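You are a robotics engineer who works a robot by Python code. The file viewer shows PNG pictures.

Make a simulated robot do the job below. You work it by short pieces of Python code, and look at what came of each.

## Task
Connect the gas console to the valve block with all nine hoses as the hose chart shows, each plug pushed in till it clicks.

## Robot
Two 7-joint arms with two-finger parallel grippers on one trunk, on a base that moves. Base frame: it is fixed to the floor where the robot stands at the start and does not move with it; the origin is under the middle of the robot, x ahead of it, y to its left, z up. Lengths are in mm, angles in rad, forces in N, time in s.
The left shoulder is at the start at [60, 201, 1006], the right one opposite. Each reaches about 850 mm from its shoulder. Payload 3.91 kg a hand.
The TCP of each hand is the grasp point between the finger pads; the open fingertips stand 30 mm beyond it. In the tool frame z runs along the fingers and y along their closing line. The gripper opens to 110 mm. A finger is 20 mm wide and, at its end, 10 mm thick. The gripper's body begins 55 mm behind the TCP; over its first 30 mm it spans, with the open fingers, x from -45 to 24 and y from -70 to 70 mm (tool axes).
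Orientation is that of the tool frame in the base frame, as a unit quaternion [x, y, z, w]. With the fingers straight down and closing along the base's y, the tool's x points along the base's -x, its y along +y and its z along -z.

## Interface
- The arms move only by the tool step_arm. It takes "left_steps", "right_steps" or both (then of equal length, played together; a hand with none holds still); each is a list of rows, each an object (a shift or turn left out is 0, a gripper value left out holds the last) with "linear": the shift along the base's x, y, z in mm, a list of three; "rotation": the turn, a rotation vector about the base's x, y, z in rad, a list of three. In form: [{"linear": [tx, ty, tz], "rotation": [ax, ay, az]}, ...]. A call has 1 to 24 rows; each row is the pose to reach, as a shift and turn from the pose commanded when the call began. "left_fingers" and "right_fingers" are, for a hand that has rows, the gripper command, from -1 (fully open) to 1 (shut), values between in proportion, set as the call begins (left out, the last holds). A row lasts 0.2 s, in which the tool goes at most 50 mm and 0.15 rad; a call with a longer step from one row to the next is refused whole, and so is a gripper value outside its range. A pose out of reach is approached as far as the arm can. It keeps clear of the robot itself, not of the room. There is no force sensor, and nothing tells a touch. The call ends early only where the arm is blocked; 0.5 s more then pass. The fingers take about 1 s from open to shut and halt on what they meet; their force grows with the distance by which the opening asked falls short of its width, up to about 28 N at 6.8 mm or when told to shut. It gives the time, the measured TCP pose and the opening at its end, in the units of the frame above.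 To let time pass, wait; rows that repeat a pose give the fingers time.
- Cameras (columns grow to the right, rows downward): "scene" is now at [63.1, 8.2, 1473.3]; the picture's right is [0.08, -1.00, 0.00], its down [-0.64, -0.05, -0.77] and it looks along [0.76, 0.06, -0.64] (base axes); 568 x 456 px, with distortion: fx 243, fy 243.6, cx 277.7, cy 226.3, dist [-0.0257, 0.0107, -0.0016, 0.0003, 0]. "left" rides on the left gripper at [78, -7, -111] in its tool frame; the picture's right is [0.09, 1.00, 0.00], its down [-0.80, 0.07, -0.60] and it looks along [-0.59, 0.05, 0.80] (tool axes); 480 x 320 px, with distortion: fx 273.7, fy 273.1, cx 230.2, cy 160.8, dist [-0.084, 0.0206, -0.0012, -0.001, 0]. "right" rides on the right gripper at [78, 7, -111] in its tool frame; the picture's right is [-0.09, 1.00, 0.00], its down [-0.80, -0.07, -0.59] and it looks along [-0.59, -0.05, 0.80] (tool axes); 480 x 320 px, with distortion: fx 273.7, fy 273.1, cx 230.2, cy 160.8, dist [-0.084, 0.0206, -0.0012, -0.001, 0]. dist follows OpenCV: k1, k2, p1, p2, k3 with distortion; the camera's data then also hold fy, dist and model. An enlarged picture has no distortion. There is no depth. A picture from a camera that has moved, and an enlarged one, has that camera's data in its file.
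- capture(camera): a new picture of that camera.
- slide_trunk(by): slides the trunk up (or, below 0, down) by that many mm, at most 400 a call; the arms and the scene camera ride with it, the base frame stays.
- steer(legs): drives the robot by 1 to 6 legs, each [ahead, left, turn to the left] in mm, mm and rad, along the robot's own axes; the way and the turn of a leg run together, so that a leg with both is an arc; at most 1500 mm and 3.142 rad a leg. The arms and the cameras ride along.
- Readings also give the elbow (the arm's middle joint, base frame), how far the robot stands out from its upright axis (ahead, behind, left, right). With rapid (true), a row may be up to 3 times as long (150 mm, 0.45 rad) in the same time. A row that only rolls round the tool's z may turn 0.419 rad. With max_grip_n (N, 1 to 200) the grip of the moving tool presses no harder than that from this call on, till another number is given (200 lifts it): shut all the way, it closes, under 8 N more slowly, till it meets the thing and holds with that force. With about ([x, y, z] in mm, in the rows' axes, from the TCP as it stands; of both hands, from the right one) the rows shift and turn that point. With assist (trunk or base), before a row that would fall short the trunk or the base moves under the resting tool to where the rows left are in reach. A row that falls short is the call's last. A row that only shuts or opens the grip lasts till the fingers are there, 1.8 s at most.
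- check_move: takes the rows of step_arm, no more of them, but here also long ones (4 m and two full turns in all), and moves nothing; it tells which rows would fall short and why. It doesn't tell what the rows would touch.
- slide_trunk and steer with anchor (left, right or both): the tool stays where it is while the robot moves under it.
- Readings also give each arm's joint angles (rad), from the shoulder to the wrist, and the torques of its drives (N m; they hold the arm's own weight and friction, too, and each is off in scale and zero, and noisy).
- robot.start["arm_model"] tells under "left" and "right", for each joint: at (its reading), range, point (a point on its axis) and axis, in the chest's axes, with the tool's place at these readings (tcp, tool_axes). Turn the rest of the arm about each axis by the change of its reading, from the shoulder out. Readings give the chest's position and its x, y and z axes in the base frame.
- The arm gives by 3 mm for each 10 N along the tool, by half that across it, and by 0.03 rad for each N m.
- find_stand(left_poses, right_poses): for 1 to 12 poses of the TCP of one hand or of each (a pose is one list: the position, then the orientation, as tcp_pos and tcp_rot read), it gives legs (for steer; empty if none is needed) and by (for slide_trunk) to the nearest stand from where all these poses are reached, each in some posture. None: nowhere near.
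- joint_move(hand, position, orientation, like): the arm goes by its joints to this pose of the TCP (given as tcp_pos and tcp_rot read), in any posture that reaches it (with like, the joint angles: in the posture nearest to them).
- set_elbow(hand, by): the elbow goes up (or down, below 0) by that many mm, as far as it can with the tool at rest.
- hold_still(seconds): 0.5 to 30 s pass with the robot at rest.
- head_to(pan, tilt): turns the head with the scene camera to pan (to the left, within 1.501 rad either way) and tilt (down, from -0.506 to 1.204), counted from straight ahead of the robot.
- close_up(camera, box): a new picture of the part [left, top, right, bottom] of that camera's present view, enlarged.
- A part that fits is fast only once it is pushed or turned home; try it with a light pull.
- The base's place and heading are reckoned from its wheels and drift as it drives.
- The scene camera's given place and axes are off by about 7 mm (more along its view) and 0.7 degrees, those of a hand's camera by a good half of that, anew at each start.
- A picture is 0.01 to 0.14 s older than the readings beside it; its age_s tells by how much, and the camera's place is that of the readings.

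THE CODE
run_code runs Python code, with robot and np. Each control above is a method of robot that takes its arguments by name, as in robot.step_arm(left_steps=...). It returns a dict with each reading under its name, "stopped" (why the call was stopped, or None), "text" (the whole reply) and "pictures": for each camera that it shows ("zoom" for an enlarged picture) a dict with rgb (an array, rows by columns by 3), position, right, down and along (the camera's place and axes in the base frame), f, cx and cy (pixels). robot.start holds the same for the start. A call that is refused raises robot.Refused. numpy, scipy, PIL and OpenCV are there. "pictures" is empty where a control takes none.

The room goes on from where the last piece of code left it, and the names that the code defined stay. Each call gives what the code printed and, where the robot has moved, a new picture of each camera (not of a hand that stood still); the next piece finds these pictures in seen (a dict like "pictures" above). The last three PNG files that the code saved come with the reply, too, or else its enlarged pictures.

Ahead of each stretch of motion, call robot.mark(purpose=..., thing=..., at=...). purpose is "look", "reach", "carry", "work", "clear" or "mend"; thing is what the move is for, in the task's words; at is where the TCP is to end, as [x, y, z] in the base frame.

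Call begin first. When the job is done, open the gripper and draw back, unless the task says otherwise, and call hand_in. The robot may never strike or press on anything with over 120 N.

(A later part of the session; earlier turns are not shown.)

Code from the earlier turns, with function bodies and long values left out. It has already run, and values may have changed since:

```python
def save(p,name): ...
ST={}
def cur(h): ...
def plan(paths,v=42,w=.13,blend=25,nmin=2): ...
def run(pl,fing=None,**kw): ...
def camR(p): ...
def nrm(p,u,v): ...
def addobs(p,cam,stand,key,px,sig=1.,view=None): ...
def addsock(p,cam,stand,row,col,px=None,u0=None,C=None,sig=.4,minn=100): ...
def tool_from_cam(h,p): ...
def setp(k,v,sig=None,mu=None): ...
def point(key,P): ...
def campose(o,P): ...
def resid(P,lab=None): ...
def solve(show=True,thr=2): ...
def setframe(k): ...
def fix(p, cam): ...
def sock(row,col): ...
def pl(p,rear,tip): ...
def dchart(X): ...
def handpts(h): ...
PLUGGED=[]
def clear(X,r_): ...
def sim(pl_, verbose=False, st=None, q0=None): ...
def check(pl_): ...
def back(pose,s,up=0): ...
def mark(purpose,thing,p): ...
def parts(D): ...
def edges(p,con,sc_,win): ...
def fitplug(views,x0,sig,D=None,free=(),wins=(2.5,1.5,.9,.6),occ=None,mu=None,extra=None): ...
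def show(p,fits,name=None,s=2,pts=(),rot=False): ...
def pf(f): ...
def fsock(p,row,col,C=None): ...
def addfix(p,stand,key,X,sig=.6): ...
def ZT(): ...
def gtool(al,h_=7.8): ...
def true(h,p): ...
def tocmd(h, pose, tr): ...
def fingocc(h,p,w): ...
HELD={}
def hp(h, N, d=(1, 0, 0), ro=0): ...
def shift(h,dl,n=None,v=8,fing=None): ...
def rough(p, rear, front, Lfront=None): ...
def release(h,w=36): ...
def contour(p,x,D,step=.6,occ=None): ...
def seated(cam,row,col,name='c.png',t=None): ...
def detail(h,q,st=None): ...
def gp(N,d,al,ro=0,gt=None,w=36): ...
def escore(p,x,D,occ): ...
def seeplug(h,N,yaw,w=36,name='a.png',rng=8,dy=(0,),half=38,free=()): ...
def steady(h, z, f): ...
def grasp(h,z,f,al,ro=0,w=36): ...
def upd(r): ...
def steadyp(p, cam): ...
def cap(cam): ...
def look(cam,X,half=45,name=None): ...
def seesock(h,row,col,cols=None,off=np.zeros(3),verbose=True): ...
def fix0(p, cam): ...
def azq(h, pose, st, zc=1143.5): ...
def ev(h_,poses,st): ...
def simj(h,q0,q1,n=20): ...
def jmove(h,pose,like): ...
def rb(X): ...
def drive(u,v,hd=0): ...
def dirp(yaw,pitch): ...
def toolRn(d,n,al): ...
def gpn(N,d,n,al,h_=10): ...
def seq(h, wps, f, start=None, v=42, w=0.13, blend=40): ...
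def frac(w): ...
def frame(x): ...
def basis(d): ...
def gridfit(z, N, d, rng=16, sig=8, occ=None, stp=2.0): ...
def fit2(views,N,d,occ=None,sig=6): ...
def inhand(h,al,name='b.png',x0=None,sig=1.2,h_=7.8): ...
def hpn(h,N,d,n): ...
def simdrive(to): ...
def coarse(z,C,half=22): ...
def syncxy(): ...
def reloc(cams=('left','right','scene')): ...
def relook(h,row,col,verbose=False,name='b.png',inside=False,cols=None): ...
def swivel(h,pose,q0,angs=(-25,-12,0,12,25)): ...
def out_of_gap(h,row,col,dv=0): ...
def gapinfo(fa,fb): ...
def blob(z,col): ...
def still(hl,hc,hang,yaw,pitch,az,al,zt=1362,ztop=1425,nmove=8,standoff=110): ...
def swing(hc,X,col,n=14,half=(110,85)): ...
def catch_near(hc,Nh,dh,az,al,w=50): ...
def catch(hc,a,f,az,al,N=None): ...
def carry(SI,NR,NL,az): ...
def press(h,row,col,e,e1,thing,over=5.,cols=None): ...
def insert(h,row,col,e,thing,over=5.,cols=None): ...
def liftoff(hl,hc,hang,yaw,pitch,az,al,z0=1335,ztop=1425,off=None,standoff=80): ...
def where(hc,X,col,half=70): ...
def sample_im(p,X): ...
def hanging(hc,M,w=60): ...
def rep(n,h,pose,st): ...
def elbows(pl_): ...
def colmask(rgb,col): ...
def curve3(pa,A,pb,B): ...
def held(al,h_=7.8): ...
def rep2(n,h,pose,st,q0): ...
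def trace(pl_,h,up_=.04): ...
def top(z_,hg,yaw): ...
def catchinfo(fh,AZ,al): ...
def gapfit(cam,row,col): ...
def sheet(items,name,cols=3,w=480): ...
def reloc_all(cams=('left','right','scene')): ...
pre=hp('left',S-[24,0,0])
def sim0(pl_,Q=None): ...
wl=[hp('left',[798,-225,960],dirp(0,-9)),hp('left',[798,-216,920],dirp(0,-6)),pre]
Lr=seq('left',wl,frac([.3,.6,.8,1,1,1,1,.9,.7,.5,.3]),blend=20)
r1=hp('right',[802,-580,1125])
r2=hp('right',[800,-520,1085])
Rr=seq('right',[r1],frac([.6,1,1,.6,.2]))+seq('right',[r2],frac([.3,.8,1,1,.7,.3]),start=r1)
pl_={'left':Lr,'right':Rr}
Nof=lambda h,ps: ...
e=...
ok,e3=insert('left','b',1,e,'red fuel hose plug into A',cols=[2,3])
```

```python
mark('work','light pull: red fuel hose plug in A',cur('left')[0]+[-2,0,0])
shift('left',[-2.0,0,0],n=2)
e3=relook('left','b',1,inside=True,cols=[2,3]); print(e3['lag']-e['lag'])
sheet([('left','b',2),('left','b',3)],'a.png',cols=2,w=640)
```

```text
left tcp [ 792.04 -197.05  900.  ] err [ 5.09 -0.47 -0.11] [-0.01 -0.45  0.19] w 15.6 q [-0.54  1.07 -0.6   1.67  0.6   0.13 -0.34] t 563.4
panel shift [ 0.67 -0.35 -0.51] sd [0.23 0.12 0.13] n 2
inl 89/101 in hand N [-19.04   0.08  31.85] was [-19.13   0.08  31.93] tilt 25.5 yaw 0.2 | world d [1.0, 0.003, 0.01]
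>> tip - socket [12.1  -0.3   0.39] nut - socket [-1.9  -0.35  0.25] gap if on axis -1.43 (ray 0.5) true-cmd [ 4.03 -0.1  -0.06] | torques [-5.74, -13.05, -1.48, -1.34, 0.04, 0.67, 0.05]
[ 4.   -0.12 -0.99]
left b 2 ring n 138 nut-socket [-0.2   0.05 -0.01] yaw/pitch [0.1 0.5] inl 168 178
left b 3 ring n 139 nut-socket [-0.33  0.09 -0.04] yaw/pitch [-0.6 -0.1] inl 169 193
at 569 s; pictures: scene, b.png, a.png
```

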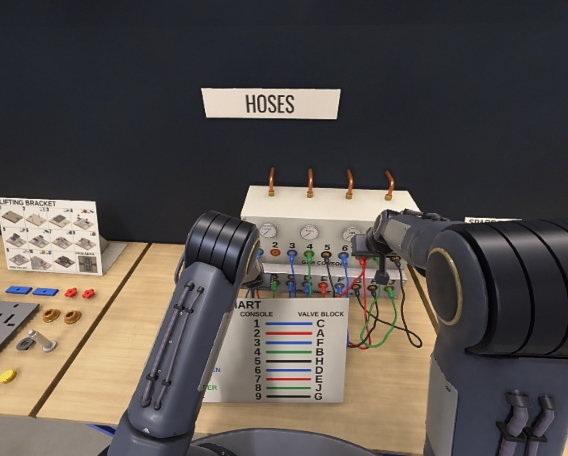

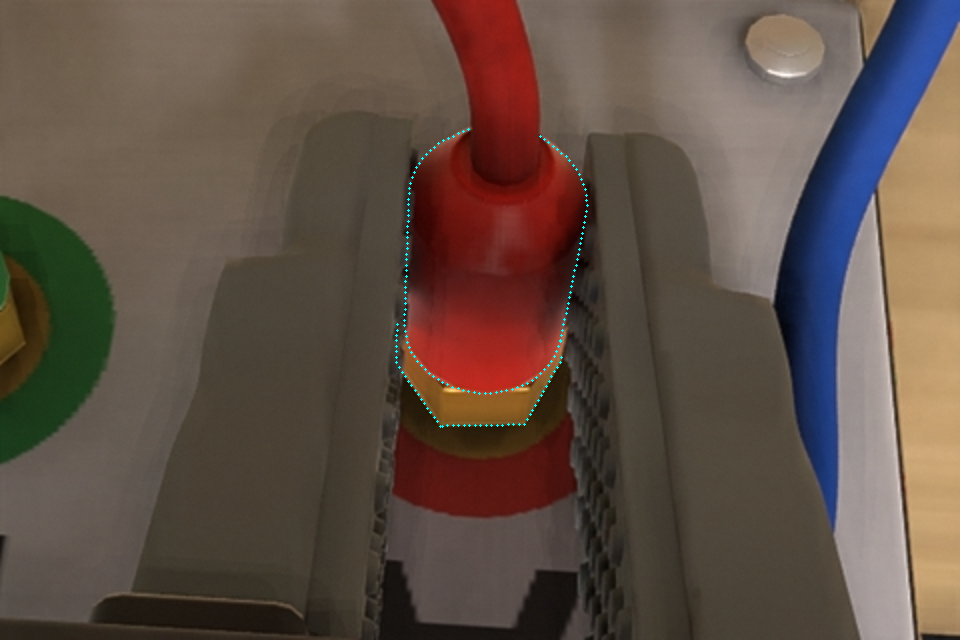

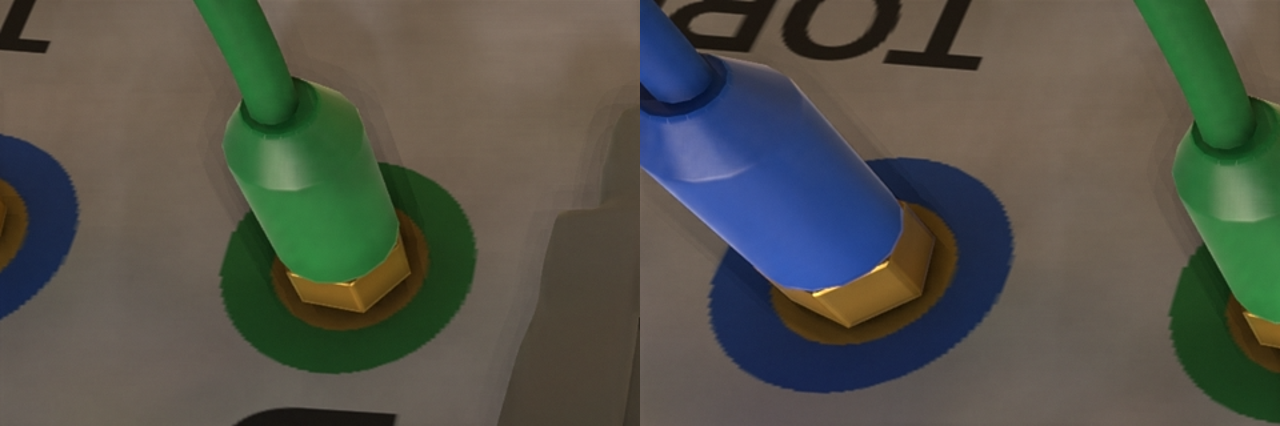

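```python
shift('left',[-2.0,0,0],n=2)
e3=relook('left','b',1,inside=True,cols=[2,3]); print(e3['lag']-e['lag'])
```

```text
left tcp [ 790.7  -196.35  899.6 ] err [ 5.75  0.23 -0.51] [ 0.1  -0.47  0.22] w 15.6 q [-0.54  1.07 -0.6   1.68  0.6   0.13 -0.34] t 573.7
panel shift [-0.21 -0.05 -0.67] sd [0.24 0.13 0.13] n 2
inl 90/100 in hand N [-19.05   0.08  31.92] was [-19.04   0.08  31.85] tilt 25.8 yaw 0.2 | world d [1.0, 0.005, 0.005]
>> tip - socket [10.52 -0.26  0.28] nut - socket [-3.48 -0.33  0.21] gap if on axis -3.08 (ray 0.5) true-cmd [ 4.44 -0.12 -0.01] | torques [-5.5, -13.64, -1.21, -0.68, 0.04, 0.6, 0.03]
[ 4.4  -0.15 -0.94]
at 574 s; pictures: scene, b.png
```

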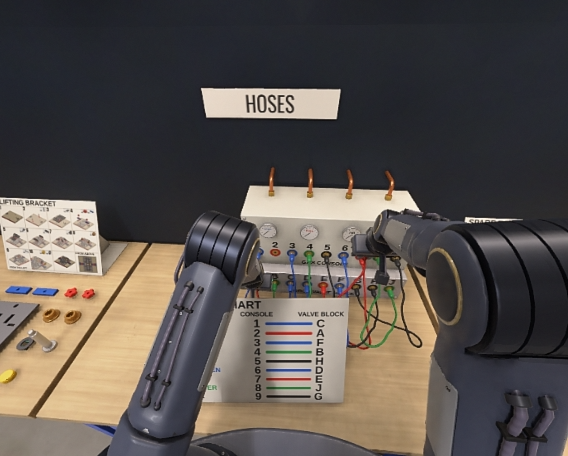

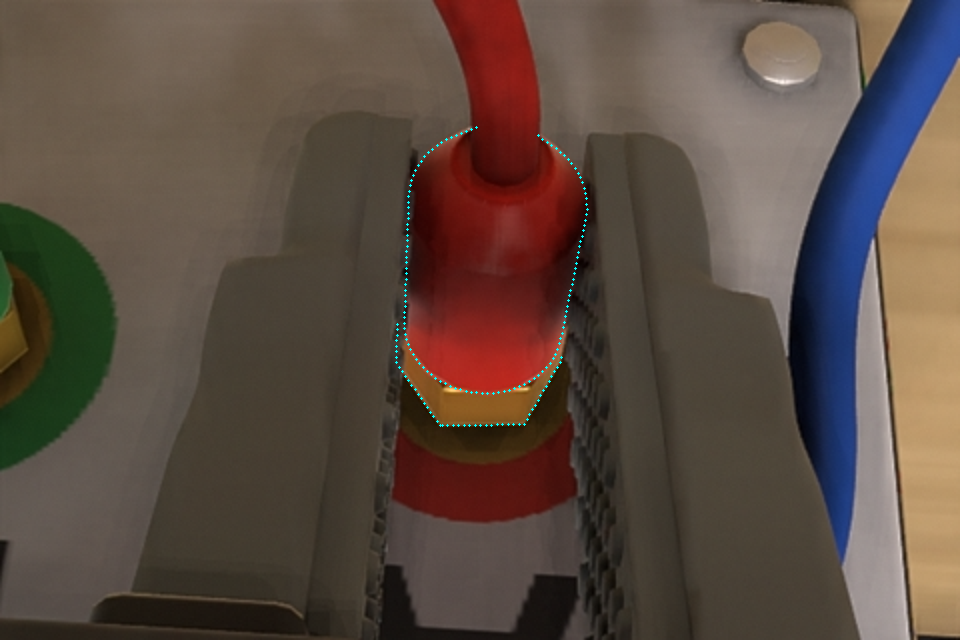

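```python
def step(h,row,col,dx,cols,e0,n=None,dz=0):
    shift(h,[dx,0,dz],n=n or max(2,int(abs(dx)/4)+1))
    import io,contextlib
    with contextlib.redirect_stdout(io.StringIO()): ee=relook(h,row,col,inside=True,cols=cols)
    tq=np.array(ST[h+'_joint torques'])
    print('   gap %.2f  nut'%ee['gap'],ee['n'],'lag',ee['lag']-e0['lag'],'q4 %.2f q6 %.2f'%(tq[3],tq[5]),'in hand',HELD[h][0],'pitch %.3f'%ee['d'][2]); return ee
mark('mend','red fuel hose plug into A: press home again',cur('left')[0]+[8,0,0])
ee=step('left','b',1,13,[2,3],e)
ee=step('left','b',1,3,[2,3],e)
ee=step('left','b',1,3,[2,3],e)
```

```text
left tcp [ 793.48 -197.78  900.9 ] err [-4.47 -1.21  0.79] [-0.2   0.29  0.01] w 15.6 q [-0.54  1.08 -0.62  1.64  0.59  0.18 -0.33] t 575.7
   gap -0.36  nut [-1.03 -0.33  0.38] lag [-5.61  0.09 -0.42] q4 -8.77 q6 -2.81 in hand [-18.89   0.04  31.7 ] pitch -0.013
left tcp [ 793.57 -197.82  901.  ] err [-7.38 -1.24  0.89] [-0.25  0.66 -0.02] w 15.6 q [-0.54  1.09 -0.62  1.64  0.6   0.19 -0.33] t 578.5
   gap -0.14  nut [-1.17 -0.34  0.61] lag [-8.51 -0.03 -0.09] q4 -12.00 q6 -3.70 in hand [-18.8    0.05  31.6 ] pitch -0.019
left tcp [ 793.76 -197.88  901.1 ] err [-10.19  -1.31   0.99] [-0.21  0.88 -0.01] w 15.6 q [-0.54  1.09 -0.63  1.63  0.59  0.2  -0.33] t 581.2
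   gap -0.23  nut [-1.11 -0.38  0.52] lag [-11.3   -0.04  -0.22] q4 -13.23 q6 -4.27 in hand [-18.8    0.04  31.41] pitch -0.015
at 582 s; pictures: scene, b.png
```

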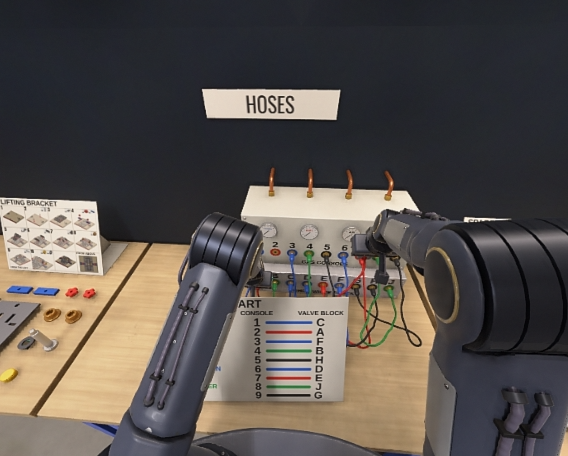

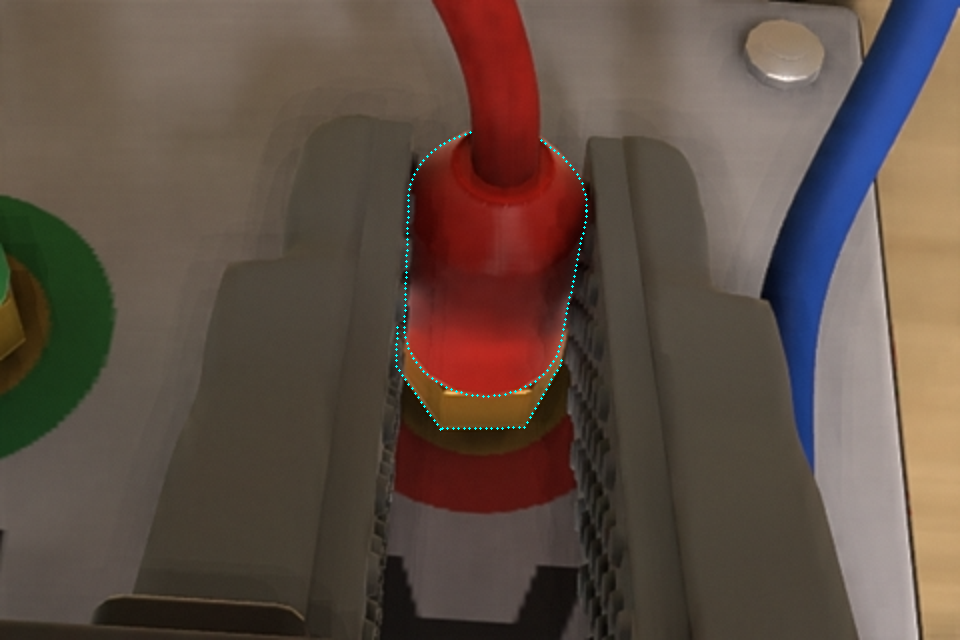

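```python
mark('work','light pull: red fuel hose plug in A',cur('left')[0]+[-17,0,0])
ee=step('left','b',1,-11.3-5.0,[2,3],e)
if ee['gap']>-.8: ee=step('left','b',1,-2,[2,3],e)
```

```text
left tcp [ 792.62 -196.62  898.8 ] err [ 4.97 -0.04 -1.31] [-0.17 -0.31 -0.07] w 15.6 q [-0.54  1.07 -0.61  1.67  0.59  0.15 -0.34] t 583.2
   gap -1.10  nut [-1.98 -0.29  0.49] lag [ 3.66 -0.04 -0.81] q4 -1.31 q6 0.34 in hand [-18.86   0.05  31.47] pitch 0.007
at 584 s; pictures: scene, b.png
```

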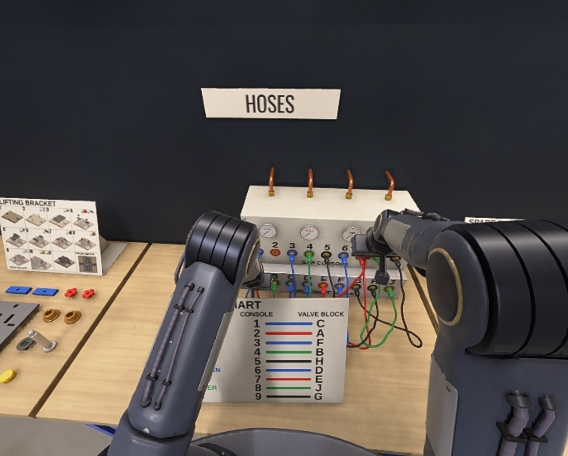

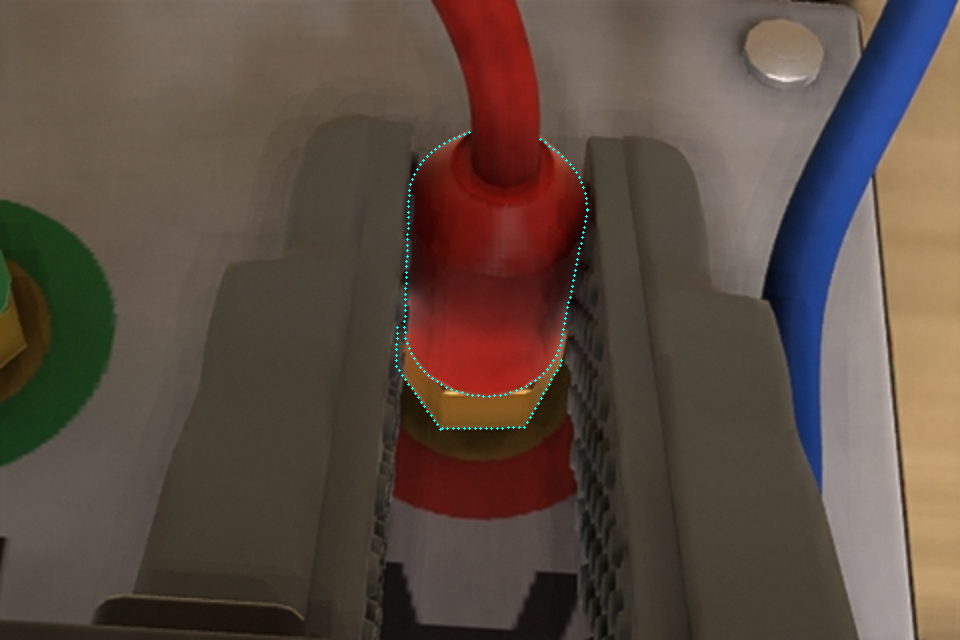

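```python
mark('mend','red fuel hose plug: draw clear of A',cur('left')[0]+[-17,0,0])
for dx in(-5,-5,-7):
    ee=step('left','b',1,dx,[2,3],e); print('      torques',ST['left_joint torques'])
e_free=relook('left','b',1,cols=[1,2,3])
```

```text
left tcp [ 782.56 -196.81  900.3 ] err [-0.09 -0.23  0.19] [-0.15  0.42 -0.11] w 15.6 q [-0.55  1.06 -0.6   1.69  0.59  0.14 -0.34] t 584.8
   gap -10.83  nut [-11.71  -0.3    0.51] lag [-0.96 -0.01 -0.4 ] q4 -4.61 q6 -0.96 in hand [-18.95   0.07  31.58] pitch -0.002
      torques [-4.98, -14.49, -2.82, -4.61, 0.19, -0.96, 0.14]
left tcp [ 777.65 -195.67  900.2 ] err [0.   0.9  0.09] [-0.04  0.03  0.17] w 15.6 q [-0.55  1.05 -0.6   1.71  0.59  0.12 -0.34] t 588.2
   gap -13.32  nut [-16.03   0.72   1.65] lag [-0.77  0.81  0.75] q4 -3.70 q6 -0.47 in hand [-19.16   0.08  31.92] pitch 0.007
      torques [-5.68, -13.76, -1.22, -3.7, 0.1, -0.47, 0.09]
left tcp [ 770.96 -196.55  900.1 ] err [ 0.31  0.03 -0.01] [-0.02  0.14  0.17] w 15.6 q [-0.55  1.04 -0.59  1.74  0.59  0.1  -0.34] t 591.1
   gap -21.47  nut [-22.15   0.4    0.43] lag [-0.15  0.47 -0.26] q4 -3.27 q6 -0.61 in hand [-19.38   0.1   32.17] pitch 0.010
      torques [-4.61, -13.49, -0.83, -3.27, 0.1, -0.61, 0.02]
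panel shift [-1.45  0.33  0.12] sd [0.19 0.08 0.09] n 3
inl 103/111 in hand N [-19.17   0.11  32.03] was [-19.38   0.1   32.17] tilt 25.4 yaw 0.1 | world d [1.0, 0.006, -0.001]
>> tip - socket [-8.53  0.54  0.58] nut - socket [-22.53   0.47   0.6 ]  true-cmd [-0.23  0.56  0.8 ] | torques [-4.61, -13.49, -0.83, -3.27, 0.1, -0.61, 0.02]
at 594 s; pictures: scene, left, b.png
```

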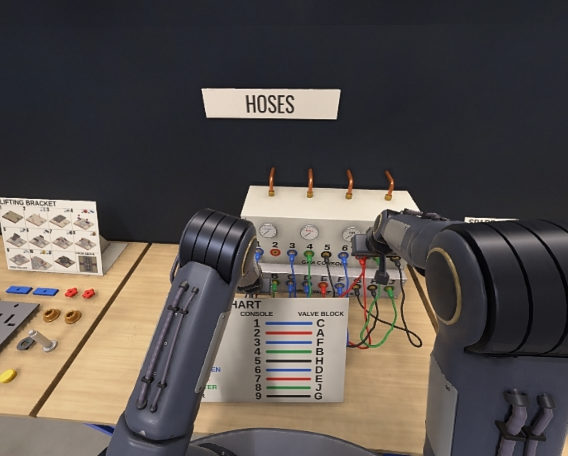

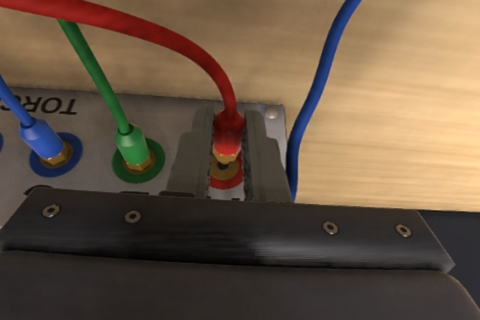

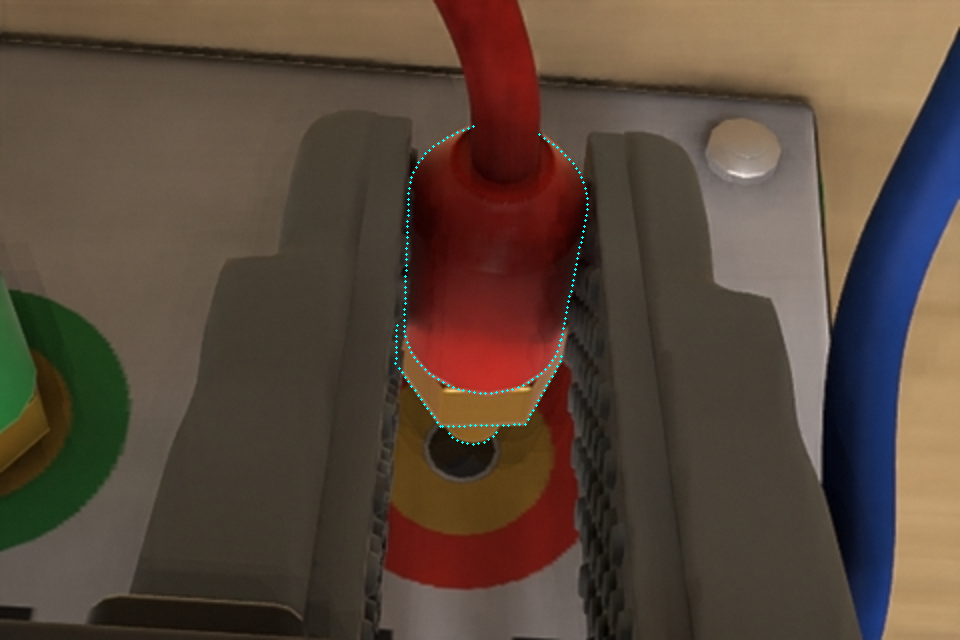

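```python
e=e_free; e['tip'][2]-=.3
ok,e3=insert('left','b',1,e,'red fuel hose plug into A',cols=[2,3]); print(ok,PLUGGED)
```

```text
left tcp [ 782.51 -197.54  899.3 ] err [-1.67 -0.41 -0.52] [0.02 0.36 0.18] w 15.6 q [-0.55  1.07 -0.61  1.69  0.59  0.14 -0.33] t 595.5
panel shift [-1.46 -0.6   0.6 ] sd [0.24 0.12 0.13] n 2
inl 91/101 in hand N [-19.35   0.1   32.12] was [-19.17   0.11  32.03] tilt 24.9 yaw 0.1 | world d [1.0, 0.002, 0.006]
>> tip - socket [ 4.05 -0.32  0.22] nut - socket [-9.95 -0.35  0.14] gap if on axis -9.68 (ray 0.3) true-cmd [-1.32  0.42  0.71] | torques [-5.08, -14.0, -2.0, -5.73, 0.25, -1.23, 0.08]
left tcp [ 791.43 -197.57  900.3 ] err [-6.75 -0.45  0.48] [-0.27  0.55 -0.02] w 15.6 q [-0.54  1.09 -0.62  1.64  0.59  0.18 -0.32] t 598.9
panel shift [-1.39 -1.2   0.07] sd [0.23 0.13 0.13] n 2
inl 93/102 in hand N [-19.21   0.09  31.85] was [-19.35   0.1   32.12] tilt 24.9 yaw 0.1 | world d [1.0, 0.004, 0.001]
>> tip - socket [13.48 -0.31  0.17] nut - socket [-0.52 -0.36  0.15] gap if on axis -0.24 (ray 0.3) true-cmd [-5.56  0.45  0.68] | torques [-4.44, -16.5, -2.4, -9.58, 0.18, -2.88, -0.07]
left tcp [ 791.11 -197.56  899.8 ] err [ 1.57 -0.44 -0.02] [-0.1  -0.32  0.17] w 15.6 q [-0.54  1.07 -0.61  1.66  0.59  0.15 -0.33] t 600.3
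panel shift [-0.94 -0.63 -0.59] sd [0.23 0.12 0.13] n 2
inl 92/101 in hand N [-19.09   0.05  31.73] was [-19.21   0.09  31.85] tilt 25.0 yaw 0.1 | world d [1.0, 0.002, 0.014]
>> tip - socket [13.4  -0.36  0.36] nut - socket [-0.6  -0.39  0.16] gap if on axis -0.28 (ray 0.4) true-cmd [2.86 0.46 0.17] | torques [-4.88, -14.06, -0.89, -2.04, 0.03, 0.21, -0.07]
HOLDS push lag [-5.34 -0.1  -0.13] pull lag [ 3.09 -0.1  -0.63]
True [('b', 7), ('c', 9), ('b', 9), ('c', 8), ('c', 7), ('b', 5), ('b', 3), ('c', 1), ('b', 6), ('c', 3), ('b', 8), ('c', 5), ('b', 4), ('c', 6), ('b', 2), ('c', 4), ('b', 1)]
at 601 s; pictures: scene, left, b.png
```

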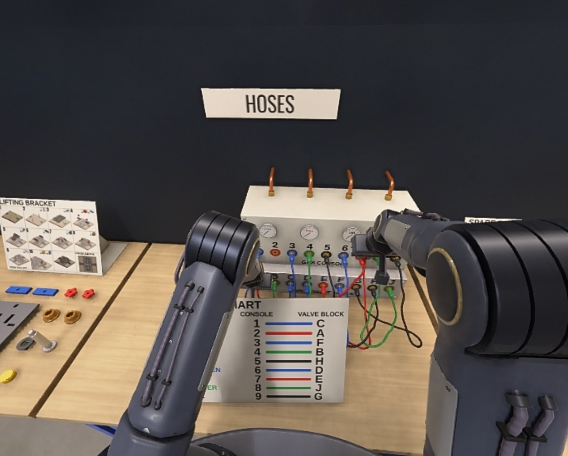

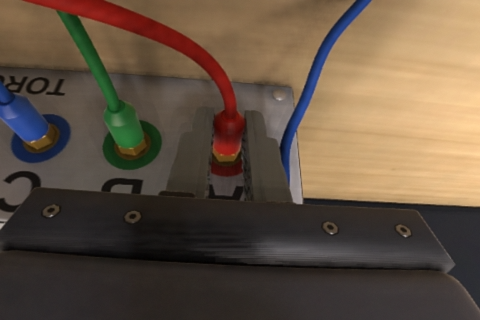

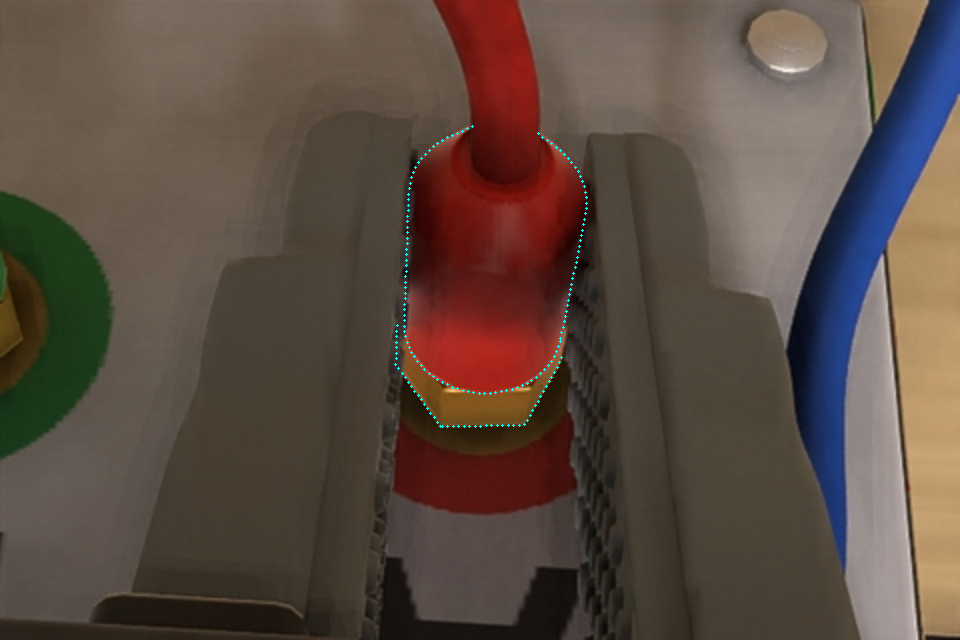

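```python
mark('work','red fuel hose plug into A: firm press',cur('left')[0]+[20,0,0])
ee=step('left','b',1,3.1+14,[2,3],e,n=5)
if ee['lag'][0]-e['lag'][0]<-11 and ST['left_joint torques'][3]>-17: ee=step('left','b',1,3.5,[2,3],e)
print(ST['left_joint torques'],detail('left',np.array(ST['left_joint angles'])))
```

```text
left tcp [ 794.33 -196.6   898.4 ] err [-12.31   0.52  -1.42] [-0.24  1.37 -0.03] w 15.6 q [-0.54  1.1  -0.63  1.62  0.58  0.22 -0.3 ] t 602.4
   gap -0.16  nut [-0.49 -0.34  0.19] lag [-13.08  -0.09  -0.19] q4 -15.17 q6 -5.31 in hand [-19.11   0.08  31.17] pitch 0.010
left tcp [ 794.55 -196.89  898.6 ] err [-15.59   0.23  -1.22] [-0.2   1.72  0.07] w 15.7 q [-0.54  1.1  -0.64  1.61  0.58  0.23 -0.3 ] t 605.3
   gap -0.28  nut [ 0.11 -0.38 -0.26] lag [-15.4   -0.07  -0.68] q4 -17.90 q6 -6.04 in hand [-18.75   0.09  30.81] pitch 0.020
[-5.54, -18.47, -4.1, -17.9, 0.55, -6.04, 0.02] fore1=46 cam=47 fore2=51 fore0=52 | elbow [ 525. -216. 1339.]
at 606 s; pictures: scene, right, b.png
```

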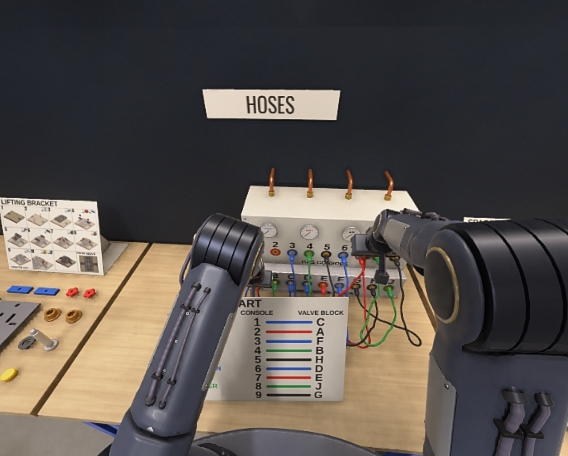

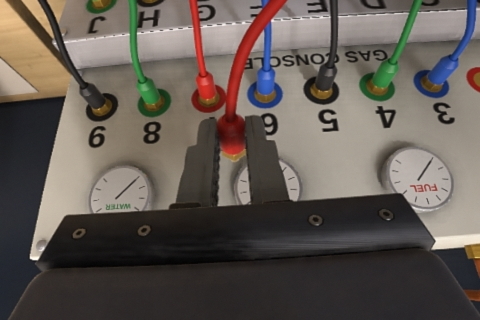

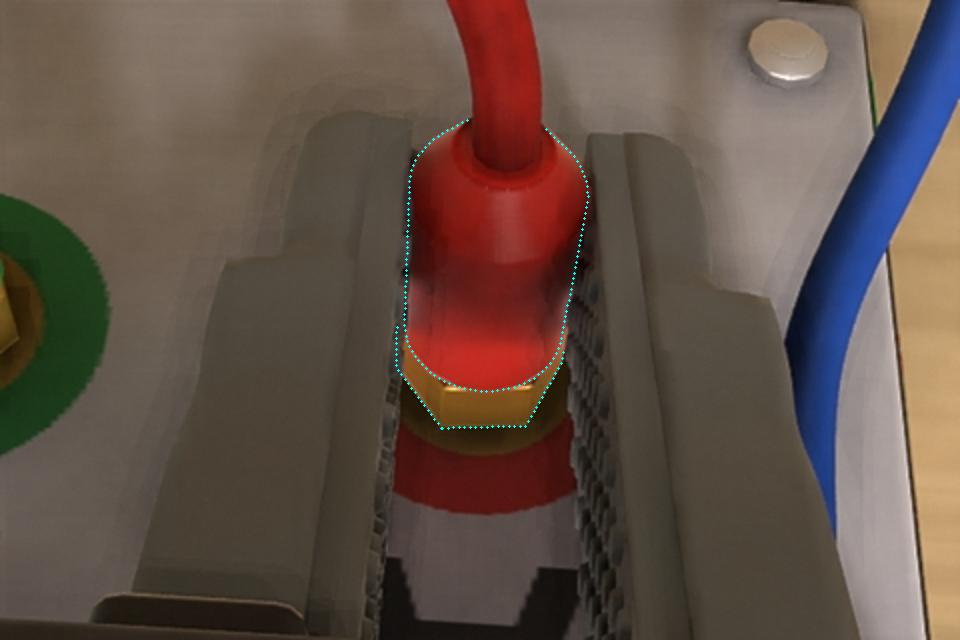

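```python
mark('work','light pull: red fuel hose plug in A',cur('left')[0]+[-20,0,0])
ee=step('left','b',1,-15.4-5.0,[2,3],e,n=6)
if ee['gap']>-.75: ee=step('left','b',1,-2,[2,3],e)
```

```text
left tcp [ 794.58 -196.8   897.2 ] err [ 4.84  0.32 -2.62] [ 0.01  0.02 -0.05] w 15.6 q [-0.54  1.08 -0.61  1.66  0.58  0.15 -0.32] t 607.6
   gap -0.94  nut [-0.67 -0.33 -0.18] lag [ 3.83 -0.07 -1.63] q4 -2.13 q6 0.08 in hand [-18.58   0.06  30.62] pitch 0.049
at 608 s; pictures: scene, right, b.png
```

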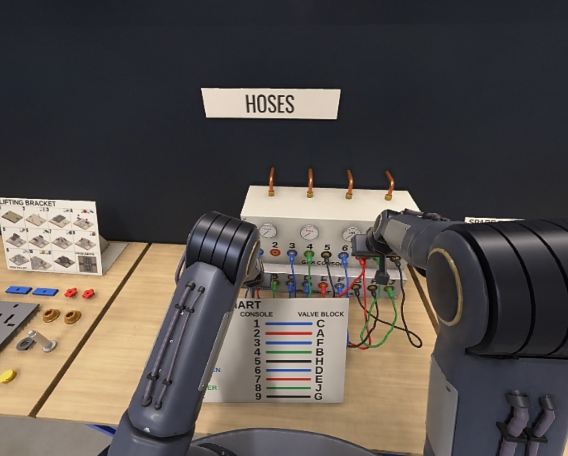

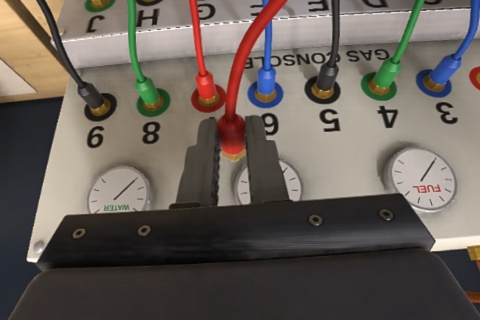

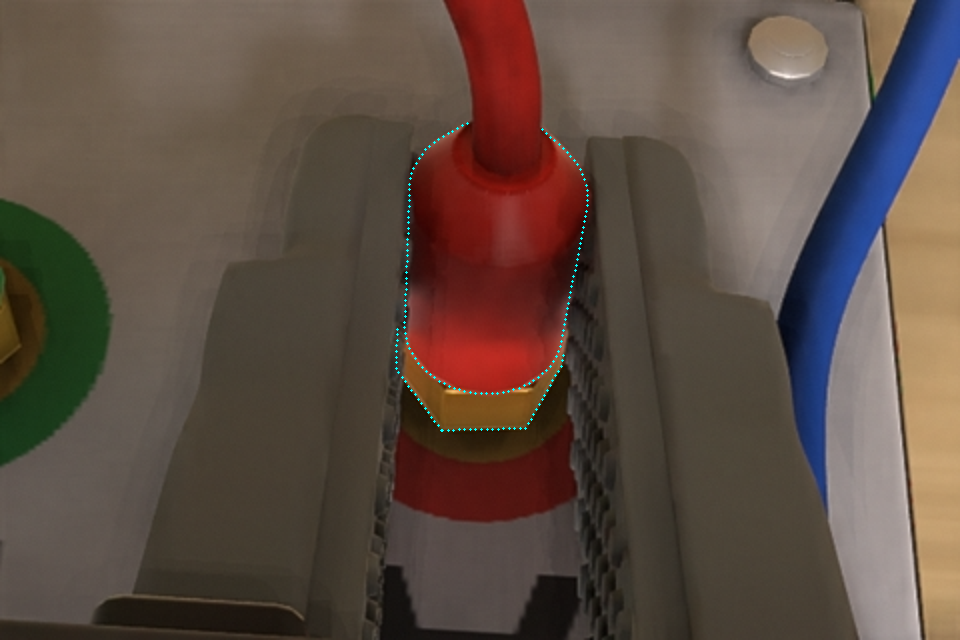

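```python
mark('work','red fuel hose plug into A',cur('left')[0]+[9,0,0])
ee=step('left','b',1,3.3,[2,3],e,dz=-.5)
ee=step('left','b',1,6,[2,3],e)
```

```text
left tcp [ 794.45 -196.86  897.2 ] err [ 1.41  0.26 -2.12] [-0.05  0.01  0.19] w 15.6 q [-0.54  1.08 -0.61  1.65  0.58  0.15 -0.31] t 608.9
   gap -0.97  nut [-0.91 -0.36 -0.06] lag [ 0.56 -0.16 -1.09] q4 -3.80 q6 -0.36 in hand [-18.41   0.05  30.4 ] pitch 0.044
left tcp [ 794.77 -196.87  897.6 ] err [-4.27  0.25 -1.72] [0.03 0.59 0.3 ] w 15.6 q [-0.54  1.09 -0.62  1.64  0.58  0.18 -0.31] t 611.8
   gap -1.01  nut [-1.25 -0.4   0.12] lag [-5.19 -0.15 -0.72] q4 -8.87 q6 -2.34 in hand [-18.17   0.03  30.11] pitch 0.026
at 612 s; pictures: scene, b.png
```

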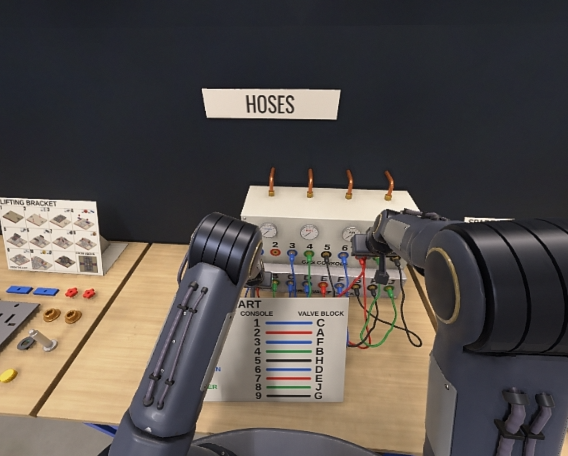

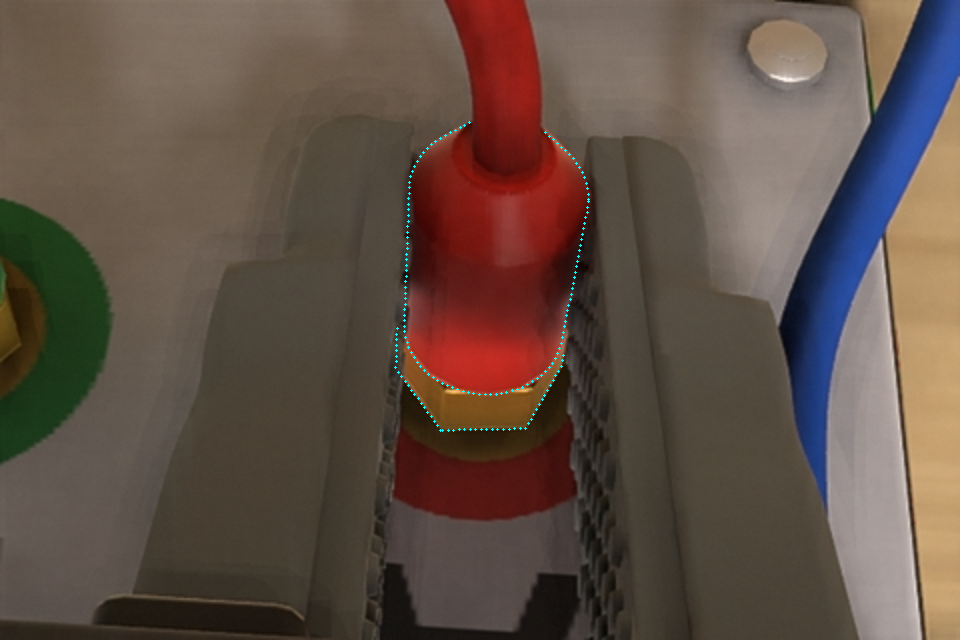

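```python
mark('mend','red fuel hose plug in A: fresh grip',cur('left')[0]+[-5,0,0])
shift('left',[-5.2,0,0],n=2); release('left',24)
f_,zz=gapfit('left','b',1)
run({'left':[cur('left')]},fing={'left':1.})
HELD['left']=(HELD['left'][0]+[-.5,0,1.],np.array([-np.cos(np.radians(25.5)),0,np.sin(np.radians(25.5))]))
e0=relook('left','b',1,inside=True,cols=[2,3]); save(zz,'a.png')
```

```text
left tcp [ 794.64 -196.93  897.3 ] err [ 0.8   0.19 -2.02] [-0.13  0.16  0.15] w 15.6 q [-0.54  1.08 -0.61  1.65  0.58  0.16 -0.31] t 613.3
left tcp [ 793.17 -197.46  899.1 ] err [-0.67 -0.34 -0.22] [-0.17  0.17 -0.21] w 23.5 q [-0.53  1.08 -0.61  1.65  0.57  0.16 -0.32] t 614.1
left b 1 ring n 84 nut-socket [-4.16 -0.34 -0.02] yaw/pitch [ 1.6 -0. ] inl 167 177
left tcp [ 793.01 -197.61  899.3 ] err [-0.83 -0.49 -0.02] [ 0.31 -0.17  0.04] w 15.6 q [-0.55  1.08 -0.61  1.65  0.57  0.16 -0.31] t 618.5
panel shift [-1.25  1.15 -0.62] sd [0.23 0.13 0.13] n 2
inl 94/99 in hand N [-18.12   0.2   31.42] was [-18.67   0.03  31.11] tilt 24.9 yaw 0.6 | world d [1.0, 0.01, 0.012]
>> tip - socket [12.43 -0.31  0.64] nut - socket [-1.57 -0.45  0.47] gap if on axis -0.73 (ray 1.0) true-cmd [-1.35  0.14  1.21] | torques [-5.86, -14.55, -1.0, -4.99, 0.21, -0.8, -0.03]
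at 619 s; pictures: scene, b.png, a.png
```

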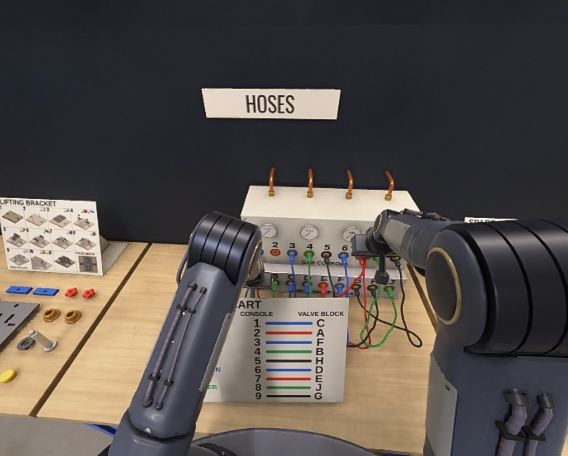

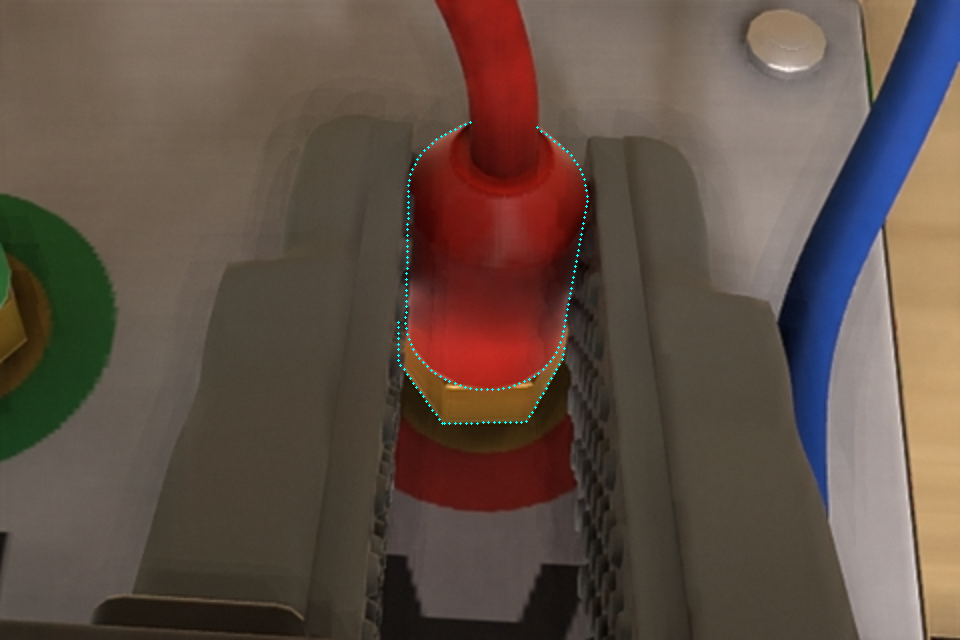

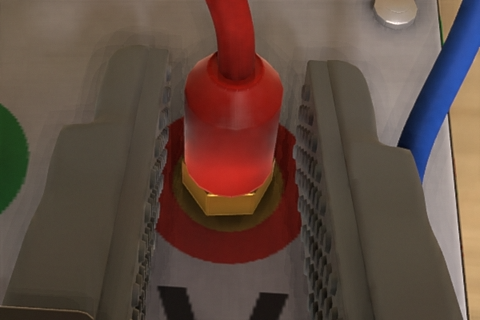

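```python
mark('work','light pull: red fuel hose plug in A',cur('left')[0]+[-6,0,0])
g0=e0['gap']; ee=step('left','b',1,-5.0,[2,3],e)
for k in range(2):
    if ee['gap']>g0-.6: ee=step('left','b',1,-1.8,[2,3],e)
```

```text
left tcp [ 792.2  -197.21  899.6 ] err [ 3.36 -0.09  0.28] [ 0.23 -0.5   0.13] w 15.5 q [-0.55  1.08 -0.61  1.67  0.58  0.14 -0.31] t 620.2
   gap -1.90  nut [-2.33 -0.44  0.22] lag [ 2.87 -0.46  0.12] q4 -0.83 q6 1.00 in hand [-18.2    0.17  31.58] pitch 0.018
at 621 s; pictures: scene, b.png
```

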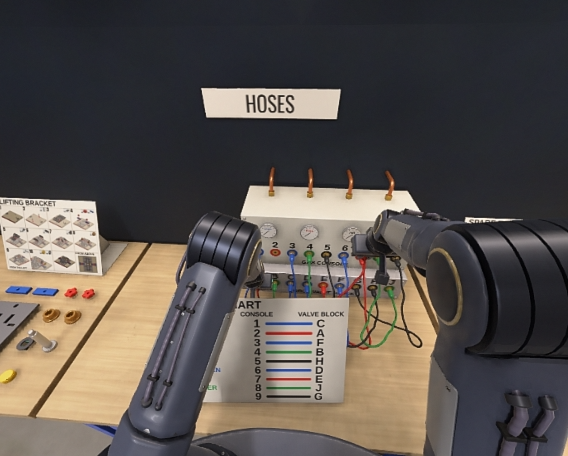

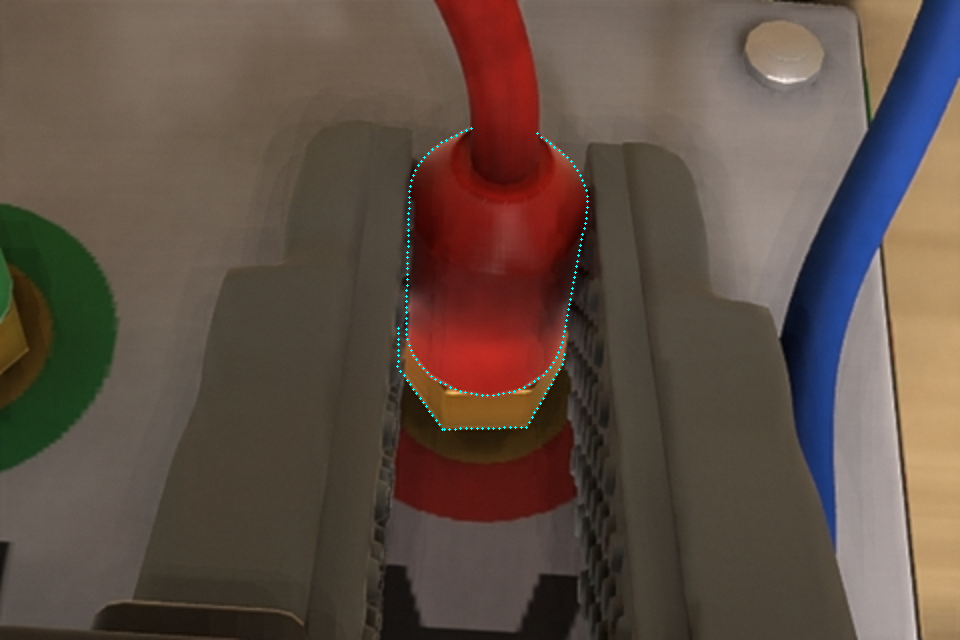

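```python
mark('mend','red fuel hose plug: draw clear of A',cur('left')[0]+[-15,0,0])
shift('left',[-15,0,0],n=4)
e=relook('left','b',1,cols=[1,2,3]); print(e['tip'])
```

```text
left tcp [ 773.6  -197.18  899.1 ] err [-0.24 -0.06 -0.22] [ 0.31  0.34 -0.12] w 15.5 q [-0.55  1.05 -0.6   1.72  0.57  0.12 -0.32] t 622.1
panel shift [-0.84 -0.89 -0.18] sd [0.2  0.09 0.09] n 3
inl 98/110 in hand N [-18.14   0.17  31.58] was [-18.2    0.17  31.58] tilt 25.2 yaw 0.4 | world d [1.0, 0.006, -0.0]
>> tip - socket [-6.1  -0.39 -0.05] nut - socket [-20.1   -0.48  -0.04]  true-cmd [0.19 0.13 1.07] | torques [-4.71, -13.72, -1.0, -3.43, 0.18, -0.58, 0.05]
[-6.1  -0.39 -0.05]
at 623 s; pictures: scene, left, b.png
```

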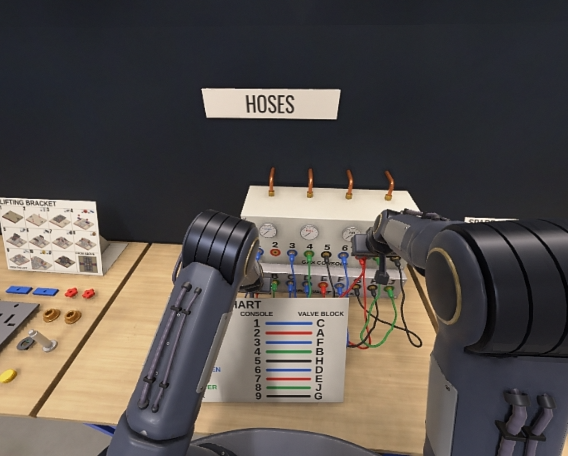

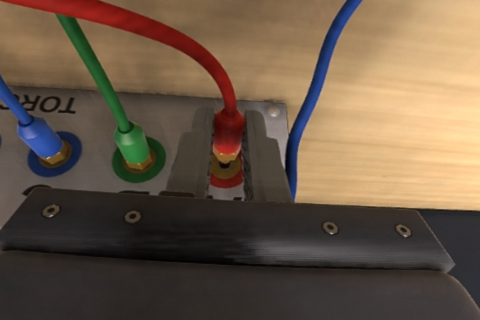

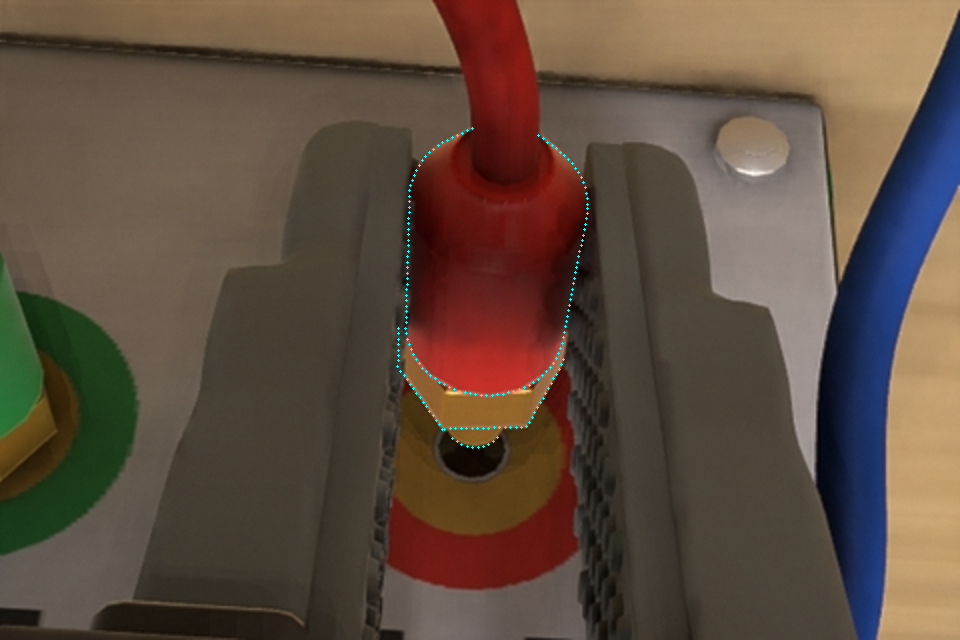

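```python
PULL=2.0
def press(h,row,col,e,e1,thing,over=5.,cols=None):
    shift(h,[9+over,0,0],n=4)
    for k in range(3):
        e2=relook(h,row,col,inside=True,cols=cols); dl=e2['lag']-e['lag']
        if e2['gap']>-.95 or dl[0]<-8: break
        shift(h,[2.5,0,0],n=2)
    if e2['gap']<-1.1: print('NOT HOME',dl); return False,e2
    mark('work','light pull: '+thing,cur(h)[0]+[dl[0]-PULL,0,0])
    shift(h,[dl[0]-PULL,0,0],n=3)
    e3=relook(h,row,col,inside=True,cols=cols); dl3=e3['lag']-e['lag']
    ok=dl3[0]>.6*PULL and e3['gap']>e2['gap']-.45; print('HOLDS' if ok else 'LOOSE?','push lag',dl,'pull lag',dl3)
    if ok and (row,col) not in PLUGGED: PLUGGED.append((row,col))
    return ok,e3
e['tip'][1]+=.35; e['tip'][2]-=.2
ok,e3=insert('left','b',1,e,'red fuel hose plug into A',over=6.,cols=[2,3]); print(ok)
```

```text
left tcp [ 783.38 -196.89  900.4 ] err [-1.56  0.18  0.83] [ 0.22  0.58 -0.03] w 15.5 q [-0.55  1.07 -0.61  1.68  0.57  0.15 -0.31] t 624.4
panel shift [-0.6  -0.58 -0.48] sd [0.24 0.12 0.13] n 2
inl 89/99 in hand N [-18.32   0.15  31.66] was [-18.14   0.17  31.58] tilt 25.0 yaw 0.3 | world d [1.0, 0.006, 0.003]
>> tip - socket [ 3.34 -0.32  0.51] nut - socket [-10.66  -0.39   0.47] gap if on axis -9.83 (ray 1.0) true-cmd [-1.64  0.15  1.35] | torques [-4.49, -14.15, -1.75, -5.76, 0.12, -1.32, -0.01]
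left tcp [ 794.44 -197.49  901.  ] err [-5.5  -0.41  1.43] [ 0.15  0.82 -0.04] w 15.5 q [-0.54  1.09 -0.62  1.63  0.56  0.19 -0.3 ] t 628.2
panel shift [-0.91 -1.29  0.11] sd [0.22 0.12 0.13] n 2
inl 94/99 in hand N [-18.12   0.08  31.34] was [-18.32   0.15  31.66] tilt 25.0 yaw 0.3 | world d [1.0, 0.004, -0.004]
>> tip - socket [12.95 -0.35  0.43] nut - socket [-1.05 -0.41  0.48] gap if on axis -0.22 (ray 1.0) true-cmd [-6.59  0.34  1.36] | torques [-4.97, -16.33, -2.85, -10.63, 0.15, -3.09, 0.0]
left tcp [ 792.16 -197.31  900.3 ] err [ 1.   -0.23  0.73] [ 0.2  -0.01  0.11] w 15.5 q [-0.55  1.08 -0.61  1.66  0.56  0.16 -0.3 ] t 630.2
panel shift [-1.84 -0.08  0.24] sd [0.23 0.13 0.13] n 2
inl 90/99 in hand N [-18.09   0.08  31.33] was [-18.12   0.08  31.34] tilt 25.0 yaw 0.3 | world d [1.0, 0.006, 0.011]
>> tip - socket [12.84 -0.37  0.51] nut - socket [-1.16 -0.45  0.35] gap if on axis -0.51 (ray 0.8) true-cmd [1.82 0.18 0.81] | torques [-5.82, -14.38, -0.39, -2.4, 0.1, 0.16, -0.08]
HOLDS push lag [-6.78  0.21  0.29] pull lag [ 1.63  0.05 -0.26]
True
at 631 s; pictures: scene, left, b.png
```

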